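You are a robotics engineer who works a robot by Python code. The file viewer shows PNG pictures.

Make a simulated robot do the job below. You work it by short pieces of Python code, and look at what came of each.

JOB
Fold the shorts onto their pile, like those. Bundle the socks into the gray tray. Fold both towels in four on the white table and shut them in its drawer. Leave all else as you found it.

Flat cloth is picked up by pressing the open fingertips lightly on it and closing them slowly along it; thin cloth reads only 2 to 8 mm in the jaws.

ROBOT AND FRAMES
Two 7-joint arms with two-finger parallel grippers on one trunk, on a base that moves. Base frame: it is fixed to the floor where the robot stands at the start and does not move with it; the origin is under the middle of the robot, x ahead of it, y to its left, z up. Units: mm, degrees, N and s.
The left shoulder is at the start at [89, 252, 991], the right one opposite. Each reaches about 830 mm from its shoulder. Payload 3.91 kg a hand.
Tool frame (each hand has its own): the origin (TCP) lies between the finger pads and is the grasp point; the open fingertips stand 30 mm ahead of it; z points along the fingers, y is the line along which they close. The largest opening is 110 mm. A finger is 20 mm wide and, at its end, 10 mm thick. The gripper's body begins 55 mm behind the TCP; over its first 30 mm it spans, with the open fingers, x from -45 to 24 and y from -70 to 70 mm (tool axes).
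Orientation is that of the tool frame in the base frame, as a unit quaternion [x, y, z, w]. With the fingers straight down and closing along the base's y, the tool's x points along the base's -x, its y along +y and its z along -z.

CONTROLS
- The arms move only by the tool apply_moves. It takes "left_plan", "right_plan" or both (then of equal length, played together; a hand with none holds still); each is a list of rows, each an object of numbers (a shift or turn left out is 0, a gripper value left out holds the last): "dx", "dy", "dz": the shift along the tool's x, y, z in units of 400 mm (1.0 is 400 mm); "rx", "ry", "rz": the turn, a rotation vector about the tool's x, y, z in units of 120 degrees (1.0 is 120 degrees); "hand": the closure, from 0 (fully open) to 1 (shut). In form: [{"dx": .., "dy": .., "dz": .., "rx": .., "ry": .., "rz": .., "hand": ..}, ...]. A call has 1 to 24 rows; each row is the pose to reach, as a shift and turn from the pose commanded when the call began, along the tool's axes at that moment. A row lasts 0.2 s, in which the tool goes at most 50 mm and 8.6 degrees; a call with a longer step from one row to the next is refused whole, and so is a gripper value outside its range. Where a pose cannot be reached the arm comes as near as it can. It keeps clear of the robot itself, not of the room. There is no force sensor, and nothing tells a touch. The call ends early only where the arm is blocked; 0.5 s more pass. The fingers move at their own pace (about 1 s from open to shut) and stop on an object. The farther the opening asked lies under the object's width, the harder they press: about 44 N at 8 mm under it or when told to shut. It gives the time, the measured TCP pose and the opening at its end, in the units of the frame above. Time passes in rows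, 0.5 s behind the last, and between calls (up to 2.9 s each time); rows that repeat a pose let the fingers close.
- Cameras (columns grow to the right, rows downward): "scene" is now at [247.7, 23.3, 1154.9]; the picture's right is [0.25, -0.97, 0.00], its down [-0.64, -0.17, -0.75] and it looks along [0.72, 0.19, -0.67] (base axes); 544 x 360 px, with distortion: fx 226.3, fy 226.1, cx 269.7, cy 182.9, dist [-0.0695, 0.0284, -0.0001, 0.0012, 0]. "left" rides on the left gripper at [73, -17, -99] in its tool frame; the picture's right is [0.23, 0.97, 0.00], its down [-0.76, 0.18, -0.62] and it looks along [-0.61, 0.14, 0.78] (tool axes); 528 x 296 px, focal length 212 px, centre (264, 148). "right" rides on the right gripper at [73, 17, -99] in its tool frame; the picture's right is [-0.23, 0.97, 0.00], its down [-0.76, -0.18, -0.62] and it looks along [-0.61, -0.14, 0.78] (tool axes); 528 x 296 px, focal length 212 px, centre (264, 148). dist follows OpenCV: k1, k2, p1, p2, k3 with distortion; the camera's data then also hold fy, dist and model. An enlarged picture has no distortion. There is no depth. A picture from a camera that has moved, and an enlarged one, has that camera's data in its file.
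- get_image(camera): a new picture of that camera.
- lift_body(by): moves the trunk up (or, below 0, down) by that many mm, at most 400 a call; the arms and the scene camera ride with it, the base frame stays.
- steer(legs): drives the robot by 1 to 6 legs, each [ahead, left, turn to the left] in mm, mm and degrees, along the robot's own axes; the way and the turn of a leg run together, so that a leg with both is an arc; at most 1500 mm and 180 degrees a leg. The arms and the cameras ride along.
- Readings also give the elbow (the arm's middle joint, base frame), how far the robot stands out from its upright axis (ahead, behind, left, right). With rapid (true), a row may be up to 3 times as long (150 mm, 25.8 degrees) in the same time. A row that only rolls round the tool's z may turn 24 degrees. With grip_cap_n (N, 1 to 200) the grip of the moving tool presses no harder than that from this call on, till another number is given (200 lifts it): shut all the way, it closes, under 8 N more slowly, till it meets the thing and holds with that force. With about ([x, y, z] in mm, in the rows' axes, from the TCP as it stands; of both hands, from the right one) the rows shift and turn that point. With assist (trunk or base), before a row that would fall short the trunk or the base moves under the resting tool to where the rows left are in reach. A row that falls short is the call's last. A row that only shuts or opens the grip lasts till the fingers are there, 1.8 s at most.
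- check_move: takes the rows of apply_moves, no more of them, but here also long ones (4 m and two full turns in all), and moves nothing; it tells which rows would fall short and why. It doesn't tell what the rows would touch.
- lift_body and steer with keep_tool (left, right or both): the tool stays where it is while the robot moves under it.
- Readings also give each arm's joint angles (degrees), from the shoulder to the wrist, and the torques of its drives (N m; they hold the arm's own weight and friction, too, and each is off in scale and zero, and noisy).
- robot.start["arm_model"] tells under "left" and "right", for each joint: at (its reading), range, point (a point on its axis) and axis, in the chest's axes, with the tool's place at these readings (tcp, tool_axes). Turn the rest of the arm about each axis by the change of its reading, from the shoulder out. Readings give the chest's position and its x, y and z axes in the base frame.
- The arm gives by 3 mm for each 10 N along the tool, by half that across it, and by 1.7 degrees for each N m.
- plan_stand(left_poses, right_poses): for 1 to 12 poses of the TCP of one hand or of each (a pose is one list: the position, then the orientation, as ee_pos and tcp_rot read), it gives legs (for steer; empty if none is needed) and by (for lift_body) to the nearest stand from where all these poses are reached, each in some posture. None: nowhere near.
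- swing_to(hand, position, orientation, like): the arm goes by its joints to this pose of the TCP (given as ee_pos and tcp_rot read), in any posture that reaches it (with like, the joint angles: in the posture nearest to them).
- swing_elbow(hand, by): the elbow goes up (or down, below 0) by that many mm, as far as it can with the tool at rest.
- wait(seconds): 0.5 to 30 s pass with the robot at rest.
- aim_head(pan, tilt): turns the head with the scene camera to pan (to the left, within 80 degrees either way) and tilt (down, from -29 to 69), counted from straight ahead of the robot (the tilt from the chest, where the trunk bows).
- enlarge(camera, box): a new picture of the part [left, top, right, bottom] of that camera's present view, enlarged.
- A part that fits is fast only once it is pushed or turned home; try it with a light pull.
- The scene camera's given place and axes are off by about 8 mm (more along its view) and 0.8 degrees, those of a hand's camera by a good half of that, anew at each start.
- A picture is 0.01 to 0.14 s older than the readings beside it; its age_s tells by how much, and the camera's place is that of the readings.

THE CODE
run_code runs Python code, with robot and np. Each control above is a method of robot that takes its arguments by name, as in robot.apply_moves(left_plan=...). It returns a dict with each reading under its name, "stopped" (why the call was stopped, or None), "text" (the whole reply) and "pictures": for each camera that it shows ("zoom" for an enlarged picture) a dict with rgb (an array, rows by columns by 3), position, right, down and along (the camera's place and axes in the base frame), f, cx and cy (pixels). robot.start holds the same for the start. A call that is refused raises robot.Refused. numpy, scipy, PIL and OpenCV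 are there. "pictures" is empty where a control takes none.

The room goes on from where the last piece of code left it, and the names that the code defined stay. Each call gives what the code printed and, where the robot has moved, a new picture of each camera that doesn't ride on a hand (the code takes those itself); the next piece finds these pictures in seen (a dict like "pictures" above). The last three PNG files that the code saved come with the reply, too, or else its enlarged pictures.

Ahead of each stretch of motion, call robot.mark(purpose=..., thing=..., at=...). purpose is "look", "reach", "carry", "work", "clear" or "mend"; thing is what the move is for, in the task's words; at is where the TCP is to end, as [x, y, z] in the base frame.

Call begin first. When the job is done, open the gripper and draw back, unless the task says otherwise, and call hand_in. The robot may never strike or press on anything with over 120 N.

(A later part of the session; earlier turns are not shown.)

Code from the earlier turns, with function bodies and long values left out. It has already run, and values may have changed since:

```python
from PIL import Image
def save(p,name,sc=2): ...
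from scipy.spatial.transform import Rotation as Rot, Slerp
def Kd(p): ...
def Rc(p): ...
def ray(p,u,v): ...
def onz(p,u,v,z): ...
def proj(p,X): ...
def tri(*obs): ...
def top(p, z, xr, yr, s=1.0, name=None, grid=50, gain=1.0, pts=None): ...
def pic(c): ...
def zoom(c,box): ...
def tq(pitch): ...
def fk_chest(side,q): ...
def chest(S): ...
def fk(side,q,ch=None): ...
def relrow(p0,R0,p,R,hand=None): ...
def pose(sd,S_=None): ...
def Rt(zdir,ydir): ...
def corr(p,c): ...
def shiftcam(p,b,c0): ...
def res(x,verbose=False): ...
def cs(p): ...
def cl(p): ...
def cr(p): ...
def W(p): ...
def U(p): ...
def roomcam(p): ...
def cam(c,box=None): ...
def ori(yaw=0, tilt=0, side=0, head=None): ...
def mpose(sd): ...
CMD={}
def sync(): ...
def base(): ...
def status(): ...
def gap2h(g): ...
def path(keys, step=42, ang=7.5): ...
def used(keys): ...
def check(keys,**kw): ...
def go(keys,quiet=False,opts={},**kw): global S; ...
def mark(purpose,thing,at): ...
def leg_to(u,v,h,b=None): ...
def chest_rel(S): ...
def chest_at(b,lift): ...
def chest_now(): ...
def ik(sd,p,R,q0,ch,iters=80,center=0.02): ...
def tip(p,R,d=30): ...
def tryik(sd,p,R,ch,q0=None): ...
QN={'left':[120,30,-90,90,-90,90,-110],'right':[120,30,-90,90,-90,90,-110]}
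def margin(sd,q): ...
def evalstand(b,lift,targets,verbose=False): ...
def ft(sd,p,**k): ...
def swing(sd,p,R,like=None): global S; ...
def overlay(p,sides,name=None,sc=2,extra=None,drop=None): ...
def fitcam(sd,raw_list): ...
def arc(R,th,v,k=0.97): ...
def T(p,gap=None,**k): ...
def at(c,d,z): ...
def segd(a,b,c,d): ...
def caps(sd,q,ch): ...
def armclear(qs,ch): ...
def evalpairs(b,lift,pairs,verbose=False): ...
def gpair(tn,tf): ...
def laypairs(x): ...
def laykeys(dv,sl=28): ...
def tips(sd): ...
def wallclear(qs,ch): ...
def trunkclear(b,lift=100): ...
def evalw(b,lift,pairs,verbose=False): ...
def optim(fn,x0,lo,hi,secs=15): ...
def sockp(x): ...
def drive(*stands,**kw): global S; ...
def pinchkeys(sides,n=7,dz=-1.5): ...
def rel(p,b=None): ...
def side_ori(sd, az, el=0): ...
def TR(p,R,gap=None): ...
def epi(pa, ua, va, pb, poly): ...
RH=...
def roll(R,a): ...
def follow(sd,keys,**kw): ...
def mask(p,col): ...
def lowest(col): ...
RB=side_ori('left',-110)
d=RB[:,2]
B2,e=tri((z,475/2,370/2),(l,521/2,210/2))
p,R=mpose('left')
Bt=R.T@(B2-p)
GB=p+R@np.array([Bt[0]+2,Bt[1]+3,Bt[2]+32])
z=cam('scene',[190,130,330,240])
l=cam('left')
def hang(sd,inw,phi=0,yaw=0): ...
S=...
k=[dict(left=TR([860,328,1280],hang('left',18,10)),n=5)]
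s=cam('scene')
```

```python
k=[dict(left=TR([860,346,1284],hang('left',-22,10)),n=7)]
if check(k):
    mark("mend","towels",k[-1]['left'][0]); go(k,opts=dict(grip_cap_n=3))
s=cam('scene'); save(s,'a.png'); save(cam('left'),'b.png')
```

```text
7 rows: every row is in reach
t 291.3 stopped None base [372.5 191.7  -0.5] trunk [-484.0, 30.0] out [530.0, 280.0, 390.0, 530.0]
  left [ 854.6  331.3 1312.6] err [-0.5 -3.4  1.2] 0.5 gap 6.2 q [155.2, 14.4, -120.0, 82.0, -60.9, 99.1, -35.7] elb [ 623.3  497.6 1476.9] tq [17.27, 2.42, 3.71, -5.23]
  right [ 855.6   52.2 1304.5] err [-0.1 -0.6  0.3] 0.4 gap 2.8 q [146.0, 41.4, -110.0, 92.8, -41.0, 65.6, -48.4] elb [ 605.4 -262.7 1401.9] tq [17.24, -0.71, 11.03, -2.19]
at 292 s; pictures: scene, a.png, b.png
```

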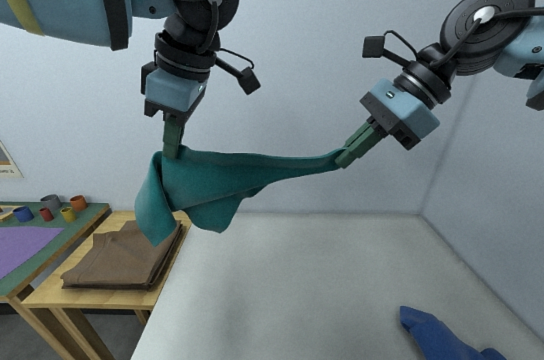

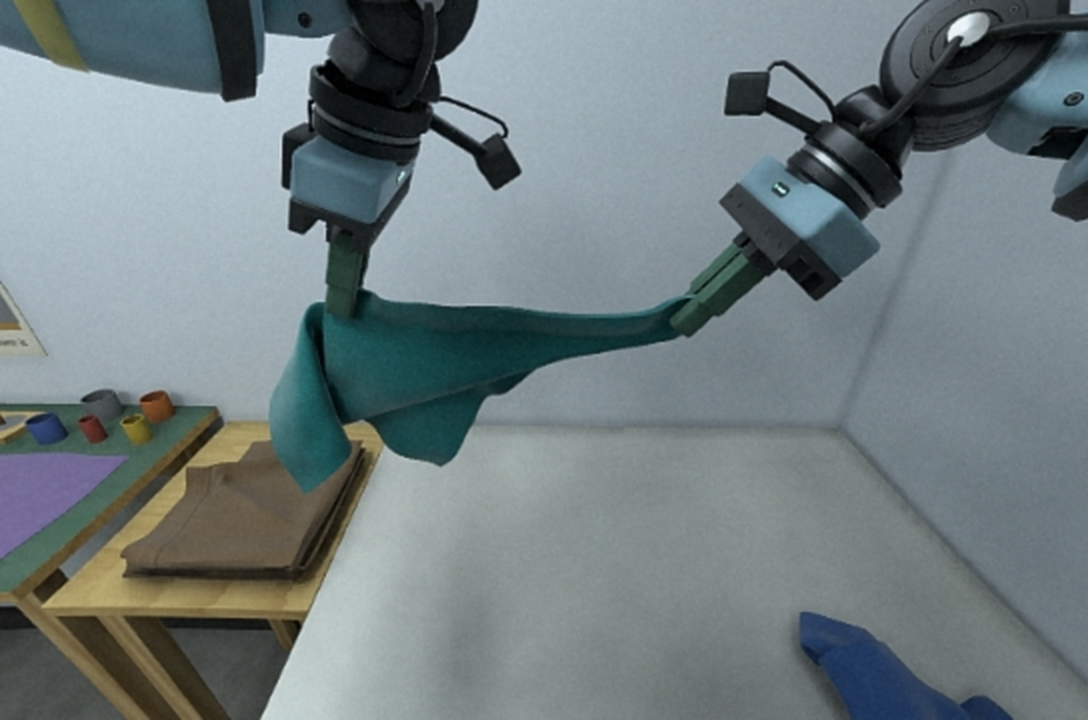

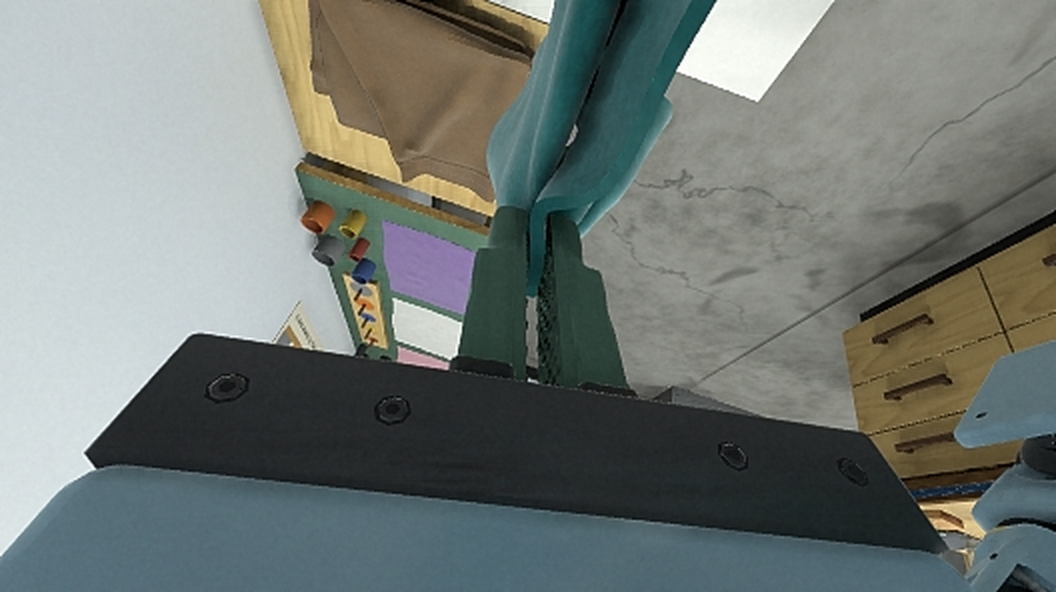

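```python
k=[dict(left=TR([870,290,1255],hang('left',30,10)),right=TR([880,95,1350],hang('right',40,10)),step=30),
   dict(left=TR(GB+d*3,RB),right=TR([900,150,1440],RH),step=30)]
nB=RB[:,1]
k2=[dict(left=TR(GB+d*2,RB,26),n=3),dict(left=TR(GB-d*6+nB*16,RB),n=3)]
if check(k+k2):
    mark("mend","towels",k[-1]['left'][0]); go(k,quiet=True); go(k2[:1],quiet=True,opts=dict(grip_cap_n=200)); go(k2[1:]); S=robot.wait(seconds=2)
z=cam('scene',[190,130,330,240]); l=cam('left'); save(z,'a.png'); save(l,'b.png')
```

```text
22 rows: every row is in reach
t 303.2 stopped None base [372.4 191.7  -0.5] trunk [-484.0, 30.0] out [640.0, 280.0, 470.0, 440.0]
  left [ 899.9  233.4 1193.4] err [-0.3 -1.3  0.6] 0.2 gap 26.2 q [95.5, 30.1, -80.4, 69.0, -9.7, 71.2, -88.0] elb [ 706.   580.3 1188. ] tq [21.23, -0.56, 8.56, 1.67]
  right [ 891.3  127.5 1460.7] err [-1.2 -1.5  0.6] 0.2 gap 2.8 q [151.7, 23.8, -106.3, 64.5, -29.7, 69.4, -30.8] elb [ 620.7 -171.9 1456. ] tq [18.32, -0.97, 10.32, -1.91]
at 305 s; pictures: scene, a.png, b.png
```

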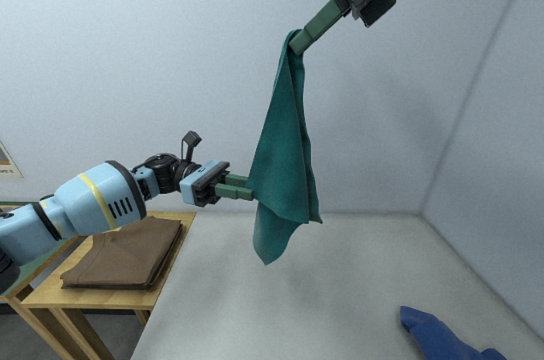

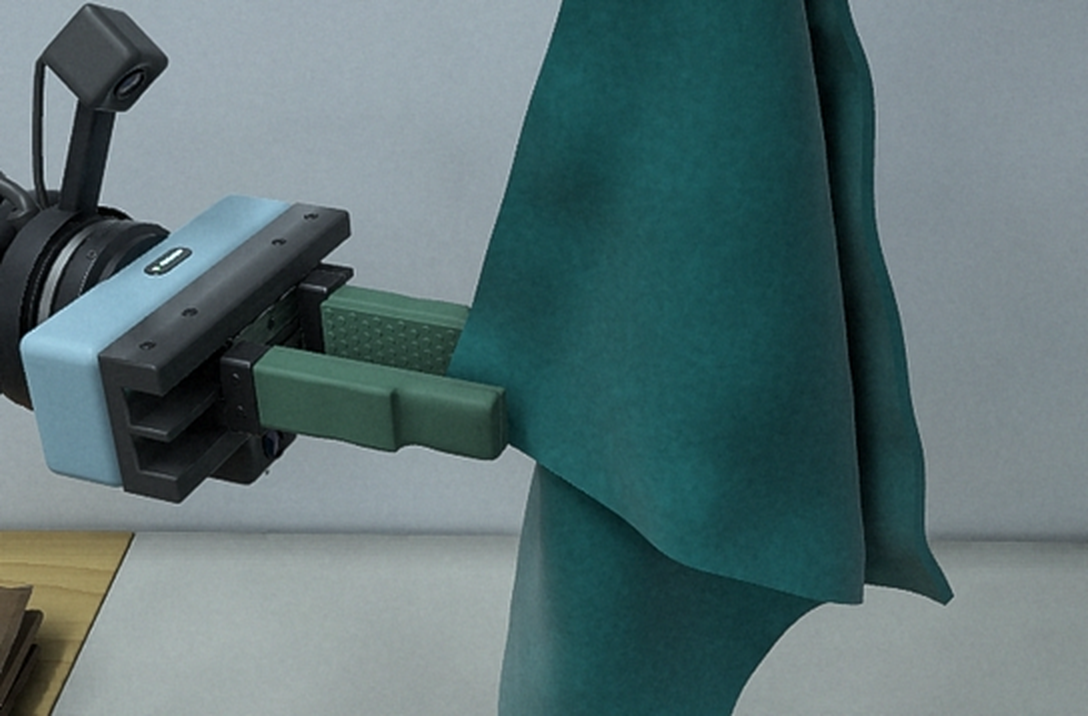

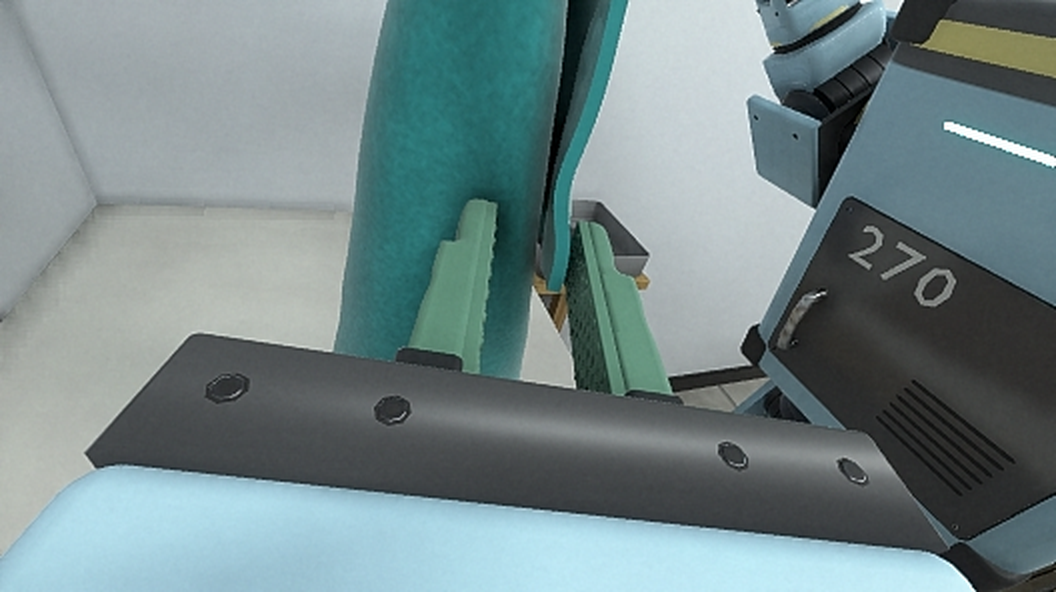

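```python
k=[dict(left=TR(GB-d*14+nB*24,RB,22),n=3),dict(left=TR(GB-d*15+nB*32,RB,14),n=3)]
mark("mend","towels",k[-1]['left'][0]); go(k); S=robot.wait(seconds=1)
z=cam('scene',[190,130,330,240]); l=cam('left'); save(z,'a.png'); save(l,'b.png')
```

```text
t 307.2 stopped None base [372.5 191.7  -0.5] trunk [-484.0, 30.0] out [630.0, 280.0, 480.0, 440.0]
  left [ 888.1  247.6 1193.3] err [-0.2 -0.9  0.5] 0.4 gap 13.8 q [94.8, 33.6, -79.9, 73.4, -9.8, 70.2, -87.6] elb [ 696.1  598.6 1186.2] tq [20.92, 0.61, 8.55, 1.51]
  right [ 891.7  127.4 1460.4] err [-0.8 -1.6  0.3] 0.2 gap 2.8 q [151.7, 23.8, -106.3, 64.5, -29.7, 69.4, -30.8] elb [ 620.7 -171.9 1456. ] tq [18.78, -0.62, 10.09, -1.79]
at 308 s; pictures: scene, a.png, b.png
```

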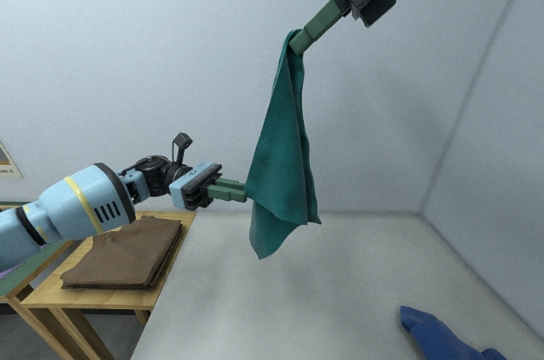

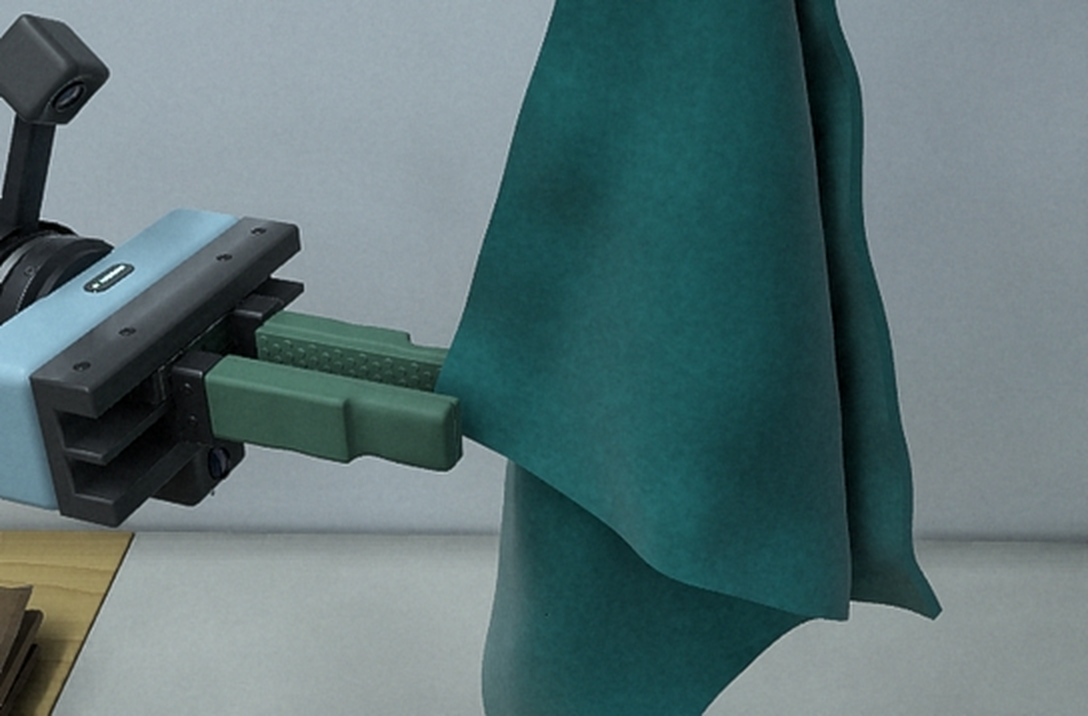

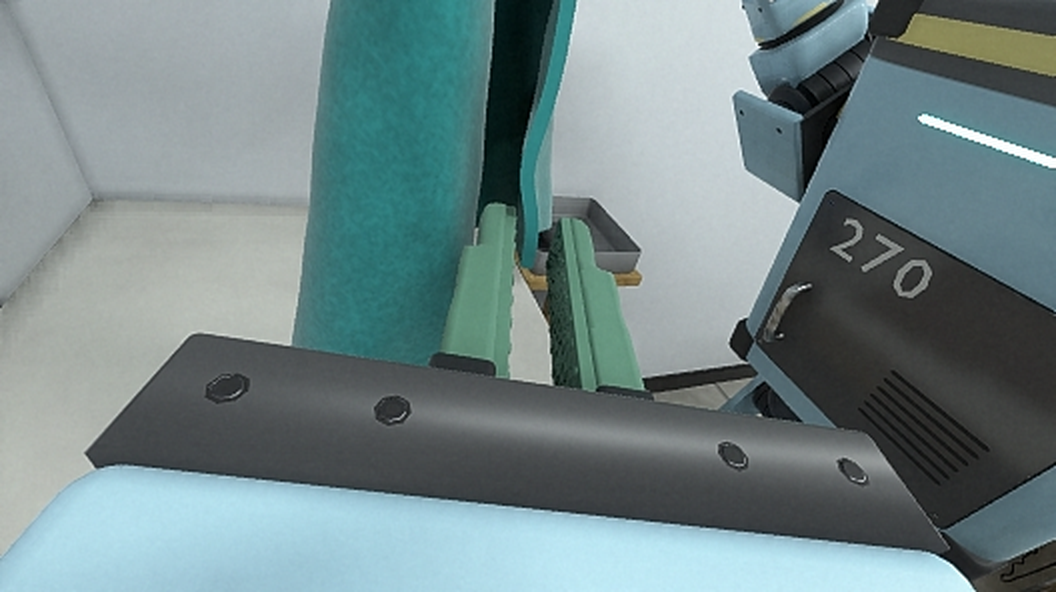

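```python
g=GB+d*0+nB*28+[0,0,2]
mark("reach","towels",tip(g,RB)); go([dict(left=TR(g,RB),n=3),dict(left=TR(g+d,RB,0),n=2),dict(left=TR(g+d*1.5,RB),n=1)])
if 0.8<S['left_finger_gap']<4.5:
    k=[dict(left=TR([875,275,1225],hang('left',55,10)),right=TR([880,100,1385],hang('right',42,10)),step=30),
       dict(left=TR([860,320,1280],hang('left',15,10)),right=TR([860,62,1280],hang('right',35,10)),step=30)]
    if check(k):
        mark("work","towels",k[-1]['left'][0]); go(k); S=robot.wait(seconds=1.5)
s=cam('scene'); save(s,'a.png'); save(cam('left'),'b.png'); save(cam('right'),'c.png')
```

```text
t 315.2 stopped None base [372.5 191.7  -0.5] trunk [-484.0, 30.0] out [620.0, 280.0, 480.0, 440.0]
  left [ 885.9  230.5 1194.9] err [-0.5 -1.2  0.1] 0.3 gap 2.8 q [94.9, 32.0, -79.7, 73.9, -10.3, 68.3, -87.3] elb [ 700.4  591.1 1184.8] tq [20.68, 0.57, 8.56, 1.88]
  right [ 891.7  127.4 1460.4] err [-0.8 -1.6  0.3] 0.2 gap 2.8 q [151.7, 23.8, -106.3, 64.5, -29.7, 69.4, -30.8] elb [ 620.7 -171.9 1456. ] tq [19.1, -0.53, 10.15, -1.9]
12 rows: every row is in reach
t 318.3 stopped None base [372.6 191.8  -0.5] trunk [-484.0, 30.0] out [530.0, 280.0, 490.0, 530.0]
  left [ 854.6  327.3 1308.7] err [-0.4 -0.5  0.2] 0.3 gap 2.8 q [149.1, 33.6, -109.5, 89.7, -52.5, 80.0, -38.7] elb [ 619.9  601.  1431. ] tq [16.61, -2.46, 7.11, -3.47]
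  right [ 855.3   43.8 1304.2] err [-0.4 -1.  -0. ] 0.0 gap 2.8 q [146.6, 42.3, -111.1, 92.9, -40.6, 66.3, -49.5] elb [ 600.8 -267.4 1402.1] tq [18.24, -3.46, 11.79, -2.09]
at 321 s; pictures: scene, a.png, b.png, c.png
```

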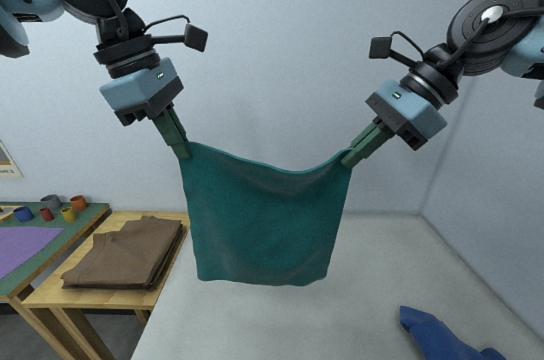

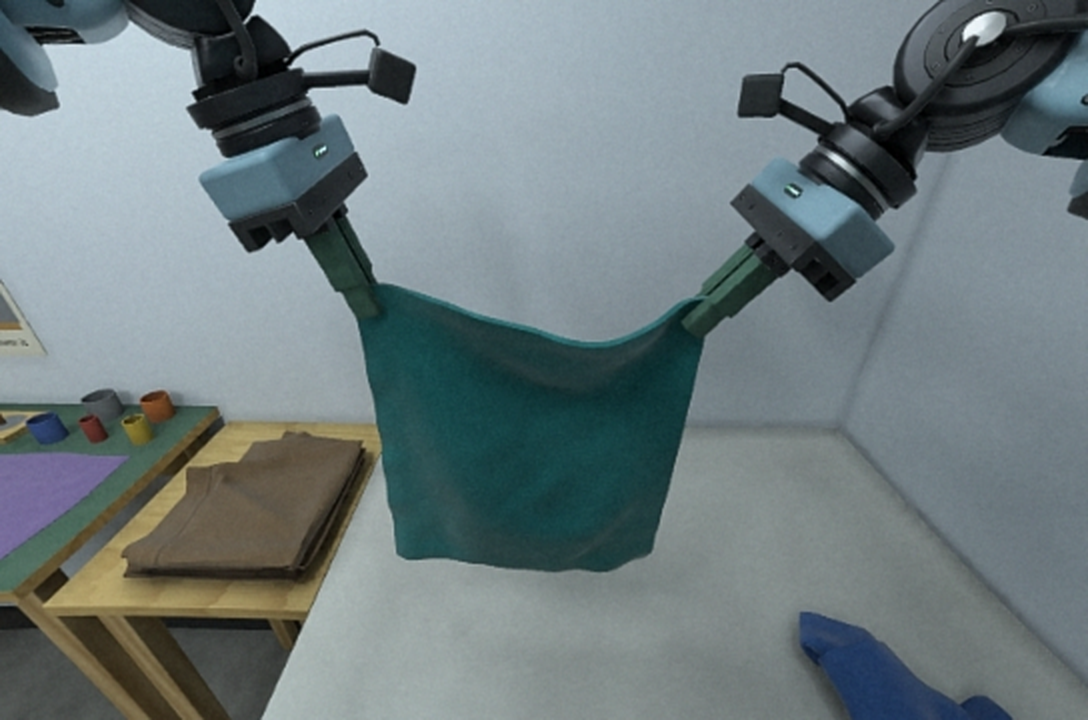

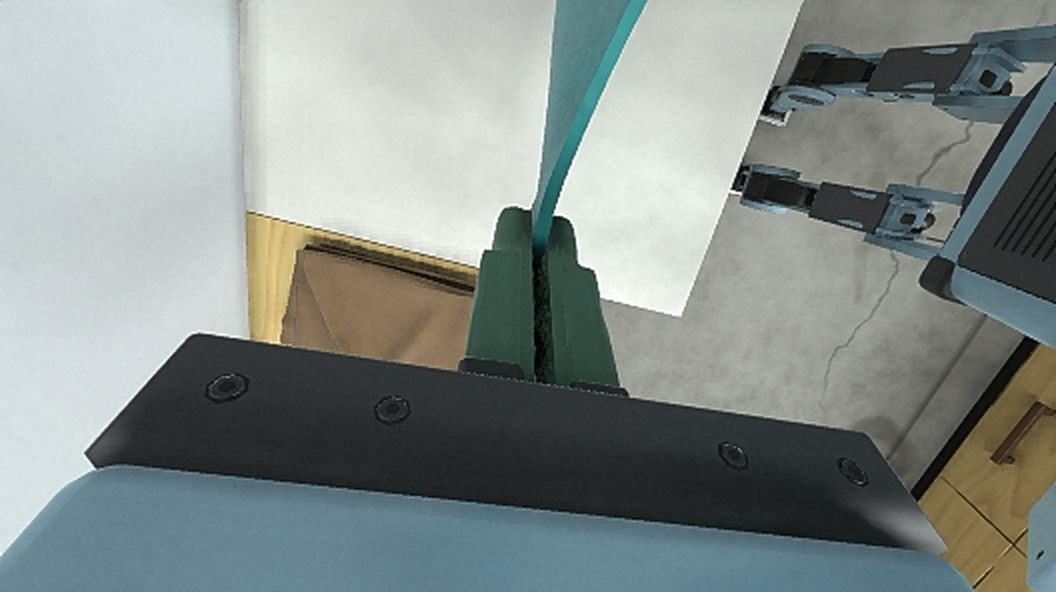

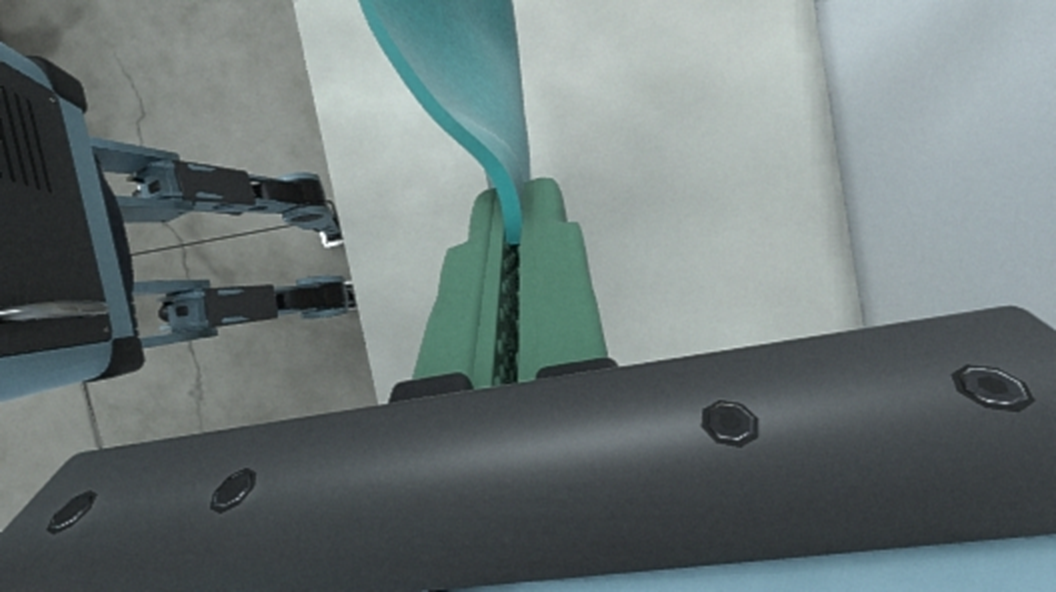

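```python
def onu(p,u,v,uu):
    o,w=ray(p,u,v); return o+w*(uu-o[0])/w[0]
for uu in (850,865,880): print(uu,[onu(s,u/2,v/2,uu) for u,v in [(398,557),(653,549),(600,572),(358,316),(704,335)]])
a=ori(yaw=90); print(hang('left',15,50)[:,2]*100, hang('right',30,50)[:,2]*100)
def bodylow(R,g=25):
    c=[R@np.array([x,y,z-30]) for x in (-45,24) for y in (-70,70) for z in (-55,-85)]+[R@np.array([x,y,0]) for x in (-10,10) for y in (-g/2-10,g/2+10)]
    return round(min(q[2] for q in c),1)
for phi in (35,45,55,65): print(phi,[bodylow(hang('left',i,phi),10) for i in (0,10,20,30)])
```

```text
850 [array([850. , 336. , 995.2]), array([ 850. ,   55.5, 1012. ]), array([850. , 110.3, 972.6]), array([ 850. ,  325.6, 1283.4]), array([ 850. ,   50.6, 1269.8])]
865 [array([865. , 342.8, 975.5]), array([865. ,  49.5, 993. ]), array([865. , 106.8, 951.8]), array([ 865. ,  332. , 1276.9]), array([ 865. ,   44.3, 1262.8])]
880 [array([880. , 349.7, 955.9]), array([880. ,  43.5, 974.1]), array([880. , 103.3, 931.1]), array([ 880. ,  338.4, 1270.5]), array([ 880. ,   38.1, 1255.7])]
[ 74.  -25.9 -62.1] [ 66.3  50.  -55.7]
35 [np.float64(-8.6), np.float64(-10.0), np.float64(-11.4), np.float64(-12.7)]
45 [np.float64(-10.6), np.float64(-11.8), np.float64(-13.0), np.float64(-14.1)]
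55 [np.float64(-12.3), np.float64(-13.8), np.float64(-20.4), np.float64(-28.0)]
65 [np.float64(-27.5), np.float64(-31.4), np.float64(-36.2), np.float64(-41.8)]
at 321 s; pictures: none, as the robot has not moved
```

```python
def both(u,z,phi,vc=191,w=280,il=12,ir=28,dzr=2,gap=None,**kw):
    return dict(left=TR([u,vc+w/2,z],hang('left',il,phi),gap),right=TR([u,vc-w/2,z+dzr],hang('right',ir,phi),gap),**kw)
k=[both(770,1190,5,step=30),both(705,1140,0,step=22),both(745,1108,-5,step=18),both(810,1065,-10,step=22),both(880,1005,-15,step=25),both(905,975,-10,step=20)]
k2=[both(885,955,15),both(810,915,45),both(765,848,55)]
print(evalw(base(),234,[[('left',)+k_['left'][:2],('right',)+k_['right'][:2]] for k_ in k+k2]))
if check(k+k2):
    mark("work","towels",k[-1]['left'][0]); go(k)
    S=robot.aim_head(pan=0,tilt=55)
s=cam('scene'); save(s,'a.png'); top(s,821,(620,1100),(-60,450),1.6,'b.png',gain=1.4)
```

```text
-216.00708126683222
34 rows: left hand would fall short: row 22, 23, 24 (row 22: joint 5 at its end (1 is at the shoulder); short by 6.0 mm and 2.0 degrees; another posture of the arm reaches the last pose; with assist the robot looks for a place from which the rows are in reach)
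at 321 s; pictures: scene, a.png, b.png
```

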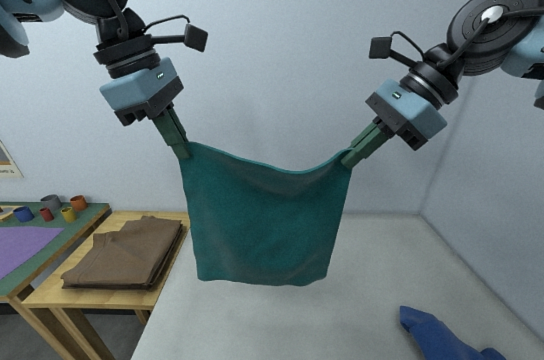

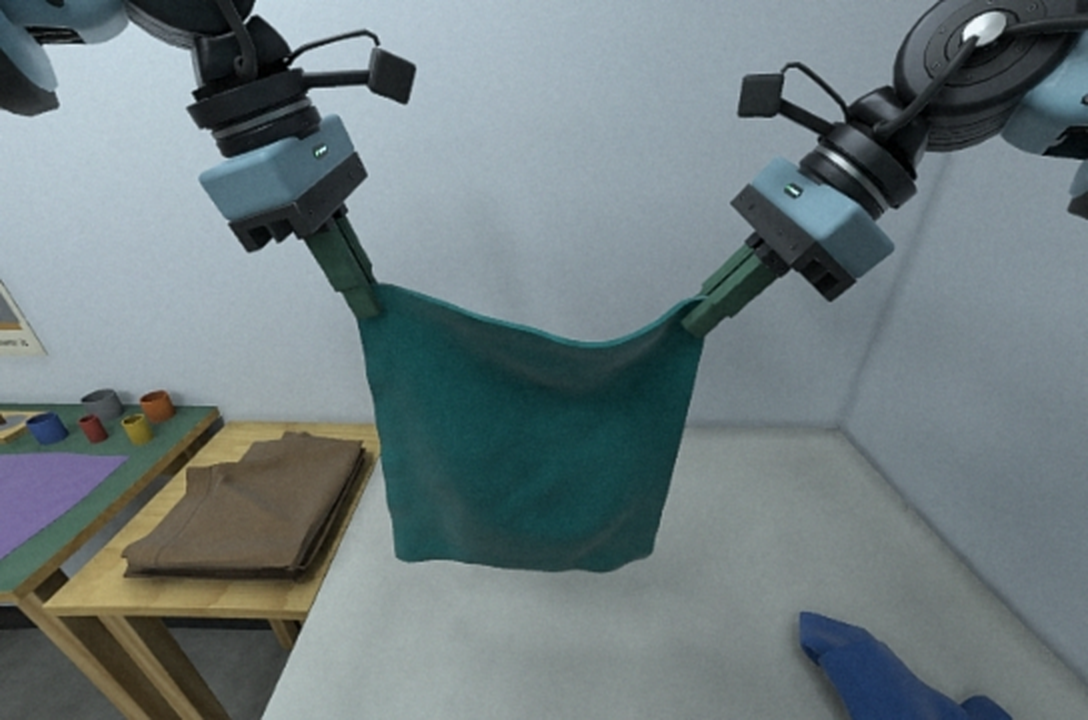

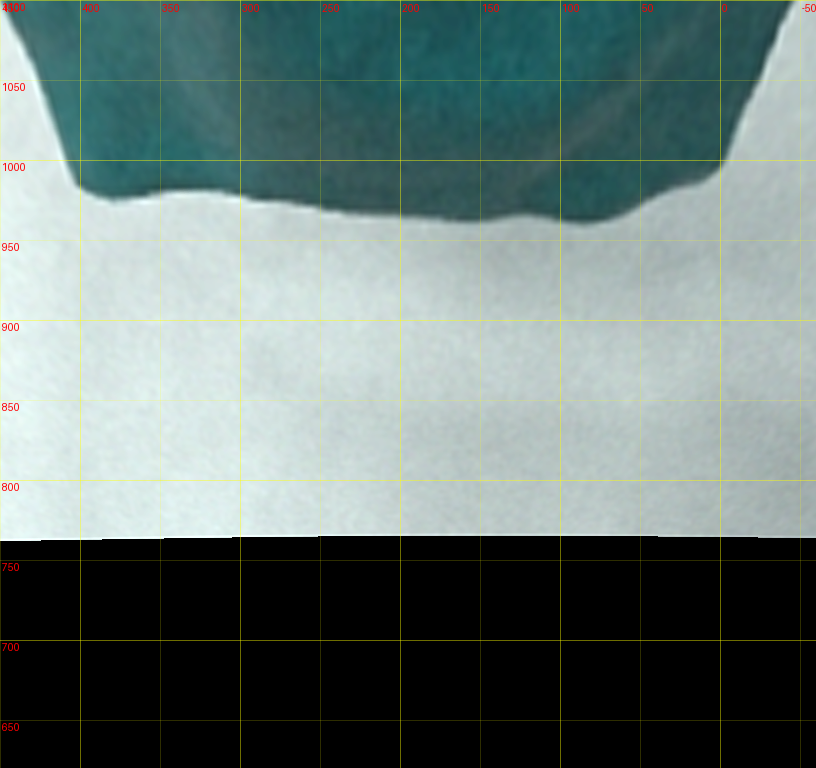

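```python
def foldkeys(du=0,il=12,ir=28):
    kw=dict(il=il,ir=ir)
    return [both(705+du,1140,5,**kw),both(745+du,1108,0,**kw),both(810+du,1065,-5,**kw),both(880+du,1005,-10,**kw),both(905+du,975,-5,**kw),both(885+du,955,15,**kw),both(810+du,915,45,**kw),both(765+du,848,55,**kw)]
QN0=dict(QN); QN={'left':[130,35,-100,95,-70,80,-40],'right':[130,35,-100,95,-70,80,-40]}
for lift in (50,100,150,234):
    print(lift,[(du,round(evalw(base(),lift,[[('left',)+k_['left'][:2],('right',)+k_['right'][:2]] for k_ in foldkeys(du,20,28)]))) for du in (0,40,80)])
evalw(base(),100,[[('left',)+k_['left'][:2],('right',)+k_['right'][:2]] for k_ in foldkeys(40,20,28)],True)
```

```text
50 [(0, -244), (40, -140), (80, -55)]
100 [(0, -216), (40, -113), (80, -41)]
150 [(0, -186), (40, -103), (80, -67)]
234 [(0, -76), (40, -59), (80, -42)]
trunk 199.07353136016434
   left [ 742.5  341.3 1168.1] err 0.0 0.0 q [145.  48. -67. 118. -55.  95.  -9.] elb [ 668.  670. 1196.] m 20
   right [ 742.7   36.9 1168.4] err 0.0 0.0 q [141.  51. -64. 119. -54.  89. -12.] elb [ 652. -306. 1178.] m 25
   clear 205 wall 106
   left [ 785.   341.3 1136.2] err 0.0 0.0 q [139.  46. -71. 112. -58.  95. -14.] elb [ 684.  663. 1176.] m 20
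   right [ 785.    36.9 1136.5] err 0.0 0.0 q [135.  49. -67. 113. -57.  90. -17.] elb [ 670. -297. 1156.] m 25
   clear 205 wall 115
   left [ 852.5  341.3 1093.1] err 0.0 0.0 q [136.  43. -78. 100. -61.  94. -25.] elb [ 705.  644. 1161.] m 21
   right [ 852.3   36.9 1093.4] err 0.0 0.0 q [131.  45. -74. 100. -60.  90. -27.] elb [ 693. -277. 1141.] m 25
   clear 205 wall 135
   left [ 924.9  341.3 1032.8] err 0.0 0.0 q [131.  35. -85.  82. -62.  93. -38.] elb [ 733.  610. 1142.] m 22
   right [ 924.6   36.9 1033.1] err 0.0 0.0 q [127.  38. -81.  82. -60.  89. -39.] elb [ 723. -243. 1123.] m 26
   clear 205 wall 169
   left [ 947.5  341.3 1003.1] err 0.0 0.0 q [129.  35. -86.  82. -68.  88. -41.] elb [ 736.  609. 1128.] m 27
   right [ 947.3   36.9 1003.4] err 0.0 0.0 q [125.  37. -82.  81. -65.  84. -43.] elb [ 725. -241. 1111.] m 31
   clear 205 wall 171
   left [917.7 341.3 982.2] err 0.0 0.0 q [124.  46. -83. 107. -88.  74. -30.] elb [ 703.  660. 1105.] m 37
   right [918.1  36.9 982.6] err 0.0 0.0 q [120.  48. -79. 106. -84.  69. -37.] elb [ 687. -291. 1089.] m 38
   clear 205 wall 121
   left [830.1 341.3 934.9] err 3.4 0.5 q [ 108.   58.  -83.  143. -139.   69.   -6.] elb [ 647.  709. 1047.] m -4
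   right [831.3  36.9 935.7] err 0.0 0.0 q [ 102.   62.  -77.  141. -135.   57.  -15.] elb [ 614. -344. 1034.] m 3
   clear 205 wall 68
   left [781.9 341.3 864.2] err 65.8 16.1 q [  75.   60.  -76.  143. -163.   72.   -6.] elb [591. 715. 953.] m -113
   right [783.3  36.9 865.2] err 37.3 5.9 q [  51.   59.  -48.  143. -163.   57.  -25.] elb [ 527. -335.  913.] m -54
   clear 234 wall 77
at 321 s; pictures: none, as the robot has not moved
```

```python
def foldkeys(du=0,il=20,ir=28,pf=50):
    kw=dict(il=il,ir=ir)
    return [both(705+du,1140,8,step=22,**kw),both(745+du,1108,5,step=18,**kw),both(810+du,1065,5,step=22,**kw),both(880+du,1005,5,step=25,**kw),both(905+du,975,10,step=20,**kw),both(885+du,955,20,**kw),both(810+du,915,pf-10,**kw),both(765+du,845,pf,**kw)]
for lift in (100,170,234):
    print(lift,[(du,round(evalw(base(),lift,[[('left',)+k_['left'][:2],('right',)+k_['right'][:2]] for k_ in foldkeys(du)]))) for du in (80,100,120,140)])
for du in (80,100,120): check(foldkeys(du))
```

```text
100 [(80, 1), (100, 4), (120, 6), (140, 8)]
170 [(80, -41), (100, -28), (120, -17), (140, -6)]
234 [(80, -39), (100, -32), (120, -23), (140, -15)]
29 rows: every row is in reach
28 rows: every row is in reach
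28 rows: every row is in reach
at 321 s; pictures: scene
```

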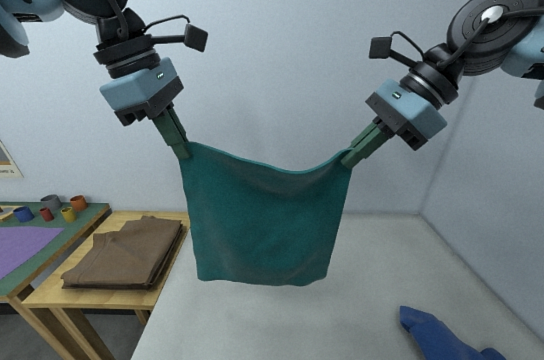

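```python
status()
p=cam('scene'); save(p,'s.png')
```

```text
t 319.9 stopped None base [372.5 191.7  -0.5] trunk [-484.0, 30.0] out [530.0, 280.0, 490.0, 530.0]
  left [ 854.9  326.3 1309. ] err [-0.  -1.4  0.5] 0.2 gap 2.8 q [149.0, 33.5, -109.4, 89.5, -52.5, 80.0, -38.8] elb [ 620.8  600.  1431. ] tq [16.42, -2.18, 7.21, -3.49]
  right [ 855.3   43.4 1304.3] err [-0.5 -1.4  0.1] 0.0 gap 2.8 q [146.5, 42.2, -111.0, 92.8, -40.6, 66.3, -49.5] elb [ 600.8 -267.4 1402.1] tq [17.69, -3.38, 12.5, -2.22]
at 321 s; pictures: s.png
```

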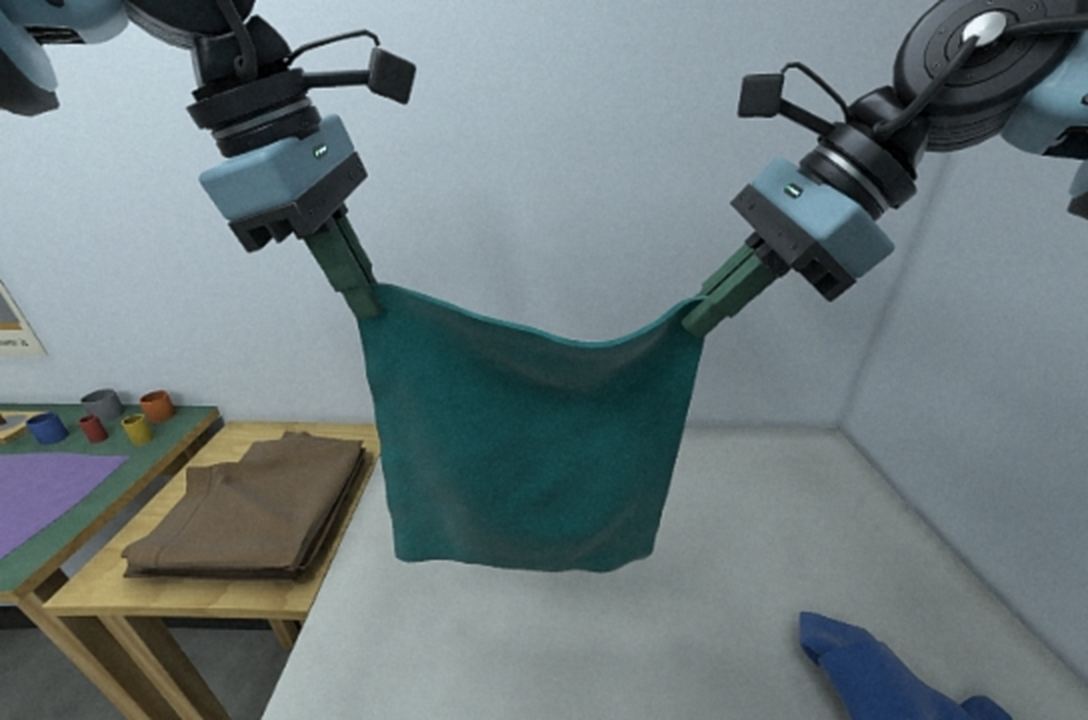

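```python
K=foldkeys(100)
S=robot.aim_head(pan=0,tilt=52)
mark("work","teal towel",[1005,191,1000])
if check(K[:5]):
    go(K[:5])
    p=cam('scene'); save(p,'s.png')
    top(p,820,(650,1200),(-100,480),1.5,'t.png',gain=1.3)
```

```text
20 rows: every row is in reach
t 326.7 stopped None base [372.4 191.7  -0.5] trunk [-484.0, 30.0] out [670.0, 280.0, 450.0, 450.0]
  left [ 999.3  338.8 1002.5] err [-0.8 -2.4 -0.3] 0.2 gap 2.8 q [112.3, 25.8, -115.6, 66.4, -61.5, 53.8, -60.5] elb [ 715.8  559.9 1260. ] tq [22.49, 0.53, 6.71, -2.85]
  right [ 998.9   37.3 1003. ] err [-1.5  0.4 -0.1] 0.4 gap 2.8 q [111.6, 26.4, -117.0, 64.2, -49.1, 50.6, -71.4] elb [ 708.3 -188.7 1256.1] tq [23.8, 1.48, 10.18, -1.3]
at 327 s; pictures: scene, s.png, t.png
```

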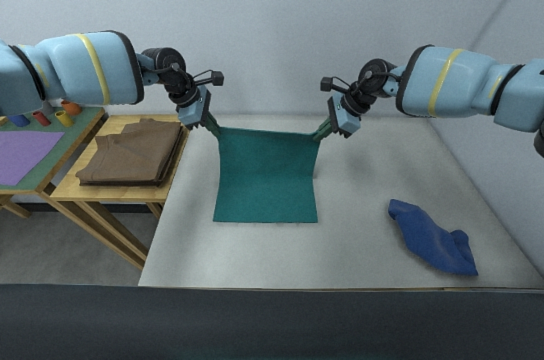

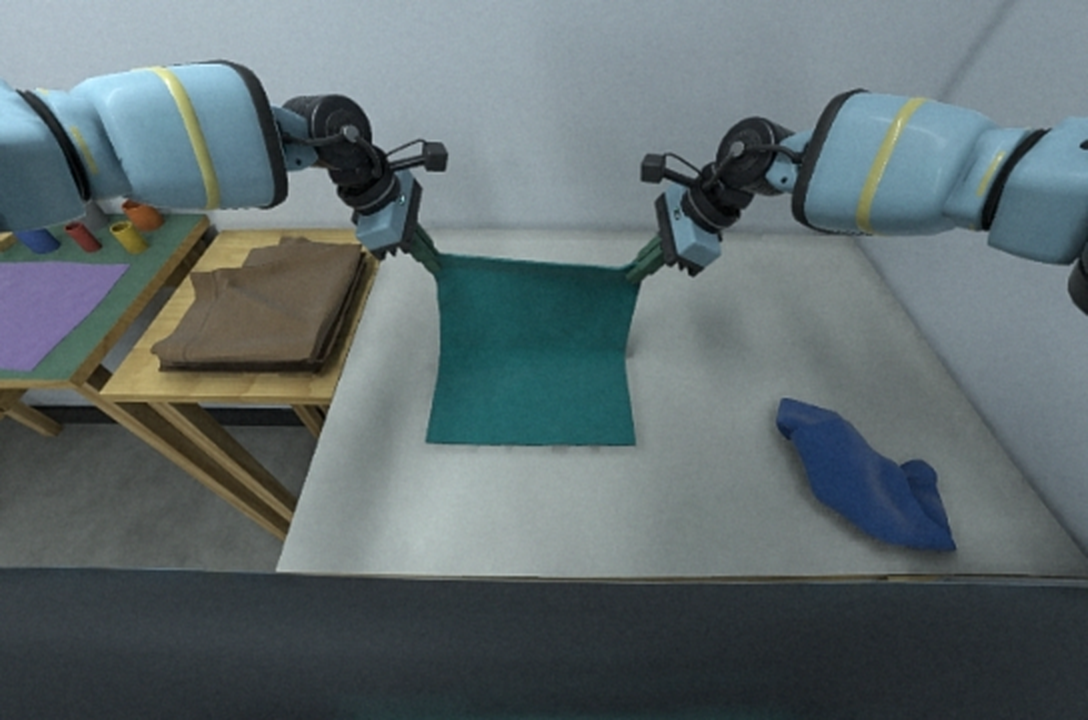

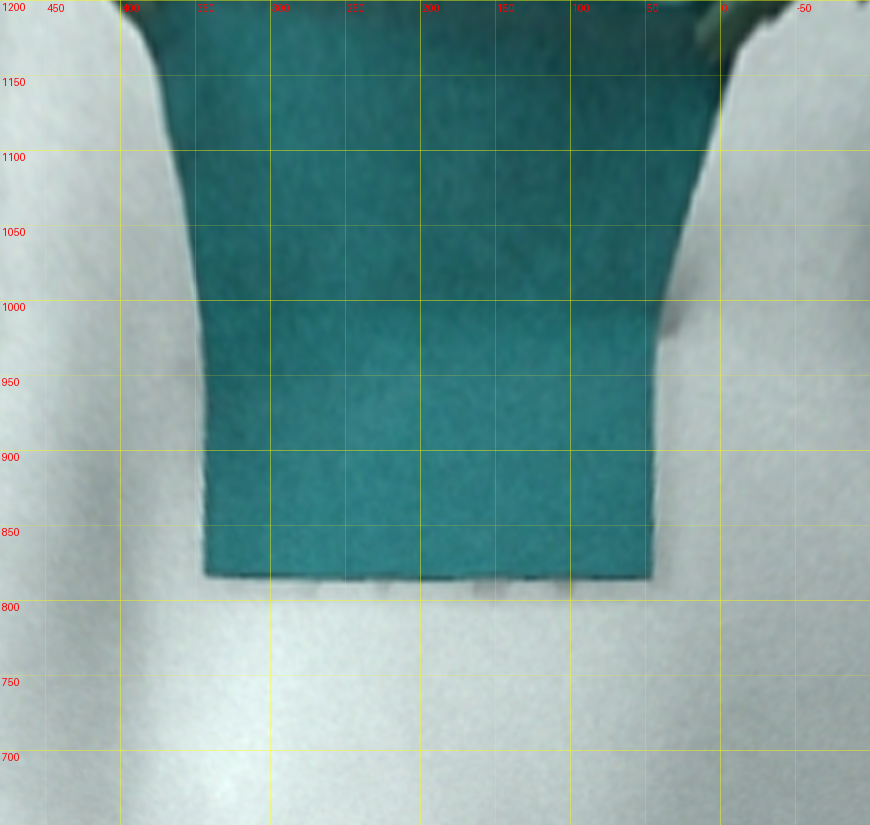

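```python
for sd,i in (('left',20),('right',28)):
    for ph in (45,50,55): print(sd,ph,bodylow(hang(sd,i,ph),3),bodylow(hang(sd,i,ph),20))
kw=dict(il=20,ir=28,vc=193)
K=[both(980,957,20,step=25,**kw),both(910,918,40,step=25,**kw),both(865,878,48,step=20,**kw),both(846,850,50,step=15,**kw)]
check(K)
```

```text
left 45 -10.6 -16.6
left 50 -12.2 -17.5
left 55 -20.4 -20.4
right 45 -11.5 -17.5
right 50 -19.0 -19.0
right 55 -26.4 -26.4
13 rows: every row is in reach
at 327 s; pictures: scene
```

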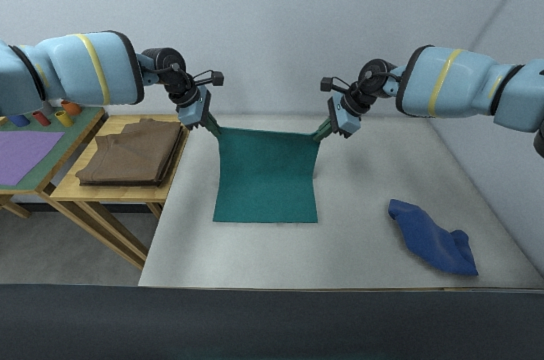

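```python
K=[both(980,957,20,step=25,**kw),both(910,918,38,step=25,**kw),both(865,878,45,step=20,**kw),both(846,849,46,step=15,**kw)]
mark("work","teal towel",[825,193,868])
if check(K):
    go(K)
    p=cam('scene',[170,130,360,256]); save(p,'s.png',1)
    top(p,822,(740,1060),(-40,420),2,'t.png',gain=1.3)
    l=cam('left'); r=cam('right')
    Image.fromarray(np.vstack([l['rgb'],r['rgb']])).resize((1056,1184),Image.BICUBIC).save('h.png')
```

```text
13 rows: every row is in reach
t 330.5 stopped None base [372.4 191.7  -0.5] trunk [-484.0, 30.0] out [480.0, 280.0, 500.0, 560.0]
  left [825.  341.8 869.1] err [-0.7 -1.5  0.5] 0.3 gap 2.8 q [22.8, 34.2, -35.5, 118.7, -163.2, 55.9, -49.8] elb [471.4 614.  952. ] tq [9.23, 4.24, 6.2, 5.58]
  right [826.8  39.4 869.7] err [-0.2  0.5  0.3] 0.5 gap 2.8 q [51.5, 51.2, -72.4, 115.5, -163.4, 36.3, -21.1] elb [ 544.1 -304.4 1052.1] tq [13.12, 7.85, 11.62, 4.28]
at 331 s; pictures: scene, s.png, t.png, h.png
```

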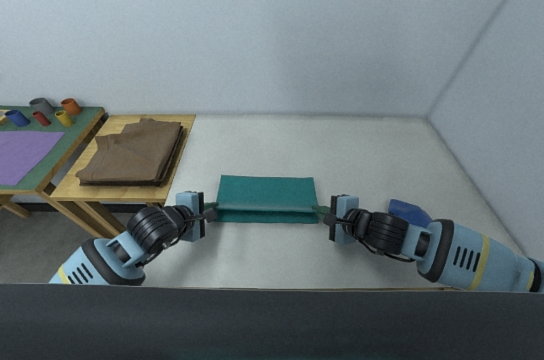

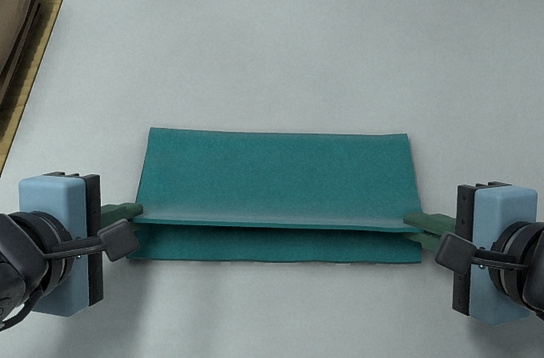

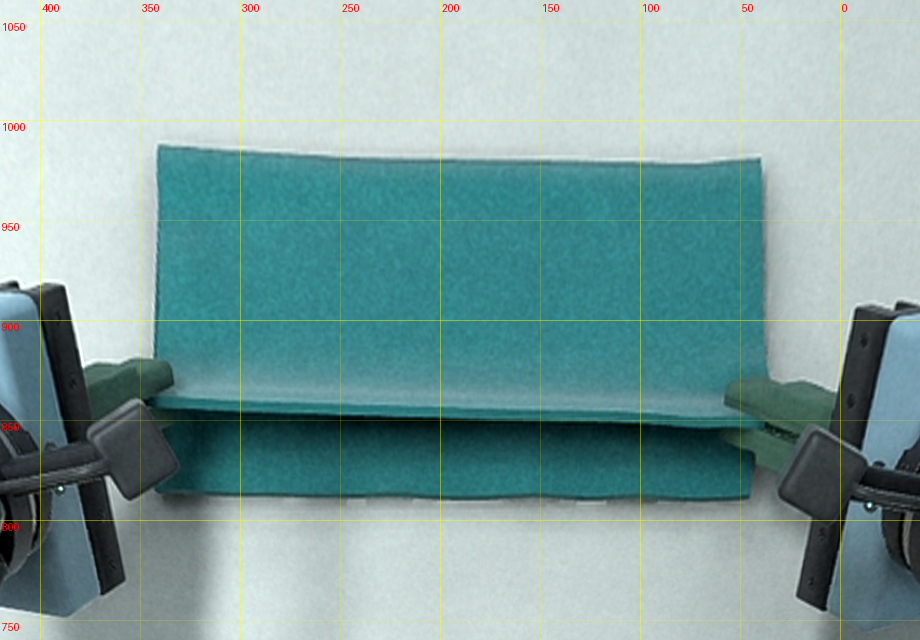

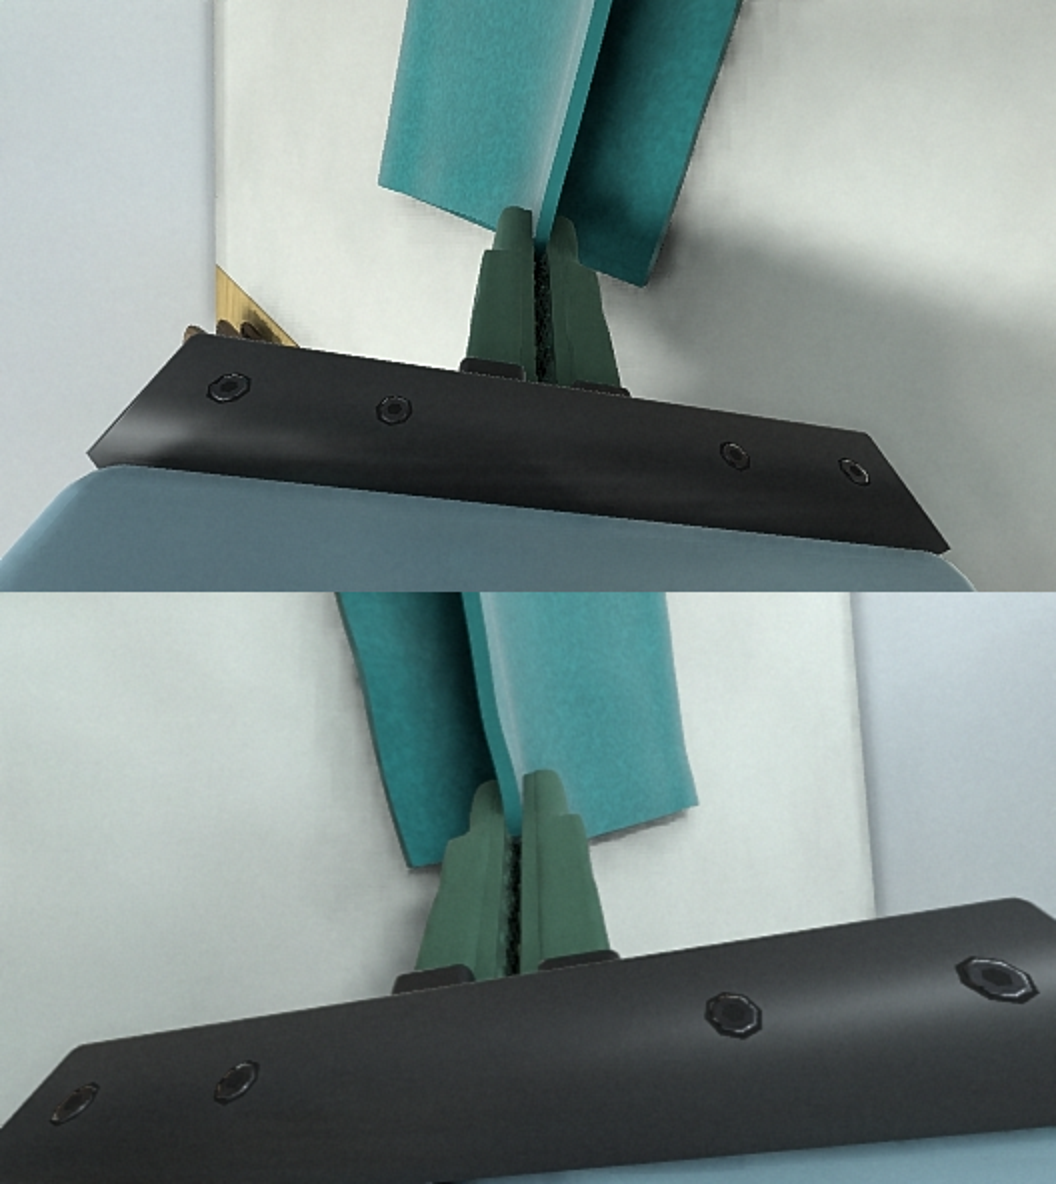

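```python
def planeint(pA,a,pB,b1,b2):
    o,d=ray(pA,*a) if isinstance(ray(pA,*a),tuple) else (np.array(pA['position']),ray(pA,*a))
    def rr(q,x):
        t=ray(q,*x); return t if isinstance(t,tuple) else (np.array(q['position']),t)
    o1,d1=rr(pB,b1); _,d2=rr(pB,b2)
    n=np.cross(d1,d2); t=((o1-o)@n)/(d@n); return (o+t*d).round(1)
print(p['position'])
print(planeint(p,(150,221),l,(546/2,225/2),(585/2,80/2)))
print(planeint(p,(200,222),l,(546/2,225/2),(585/2,80/2)))
print(planeint(p,(390,227),r,(505/2,(800-592)/2),(478/2,(690-592)/2)))
print('fold L',tri((p,151,128),(l,380/2,184/2)),'fold R',tri((p,407,134),(r,697/2,(805-592)/2)))
print('bot L',tri((p,129,258),(l,645/2,287/2)),'bot R',tri((p,422,263),(r,410/2,(867-592)/2)))
```

```text
[ 503.2  186.7 1387.4]
[851.7 321.3 831.2]
[859.1 271.7 818.1]
[810.2  85.8 889.6]
fold L (array([986.8, 339.6, 820.4]), [0.4, 0.4]) fold R (array([966.6,  40.1, 838.9]), [3.3, 3.3])
bot L (array([803.2, 334.2, 841.1]), [0.6, 0.6]) bot R (array([829.5,  38. , 792.5]), [3.5, 3.5])
at 331 s; pictures: none, as the robot has not moved
```

```python
for sd,q,px in (('left',l,(541/2,246/2)),('left',l,(515/2,208/2)),('right',r,(514/2,(838-592)/2)),('right',r,(542/2,(770-592)/2))):
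    P,R=mpose(sd)[:2]
    t=ray(q,*px); o,d=t if isinstance(t,tuple) else (np.array(q['position']),t)
    o2=R.T@(o-P); d2=R.T@d
    for x in (10,):
        k=(x-o2[0])/d2[0]; print(sd,(o2+k*d2).round(1),(o+k*d).round(1))
print(onz(p,151,128,828),onz(p,407,134,828),onz(p,129,258,820),onz(p,422,263,820))
print(onz(p,150,221,858),onz(p,280,223,858),onz(p,390,227,858))
```

```text
left [10.   2.1  9.7] [827.6 329.1 863.7]
left [10.  -6.1 29.6] [846.7 322.2 856.5]
right [10.   1.8 -7.5] [819.8  44.7 878.8]
right [10.   9.1 24.8] [845.3  60.  864.4]
[980.5 338.  828. ] [974.2  40.6 828. ] [814.8 339.3 820. ] [811.   43.6 820. ]
[834.9 314.8 858. ] [833.5 187.2 858. ] [829.7  79.4 858. ]
at 331 s; pictures: none, as the robot has not moved
```

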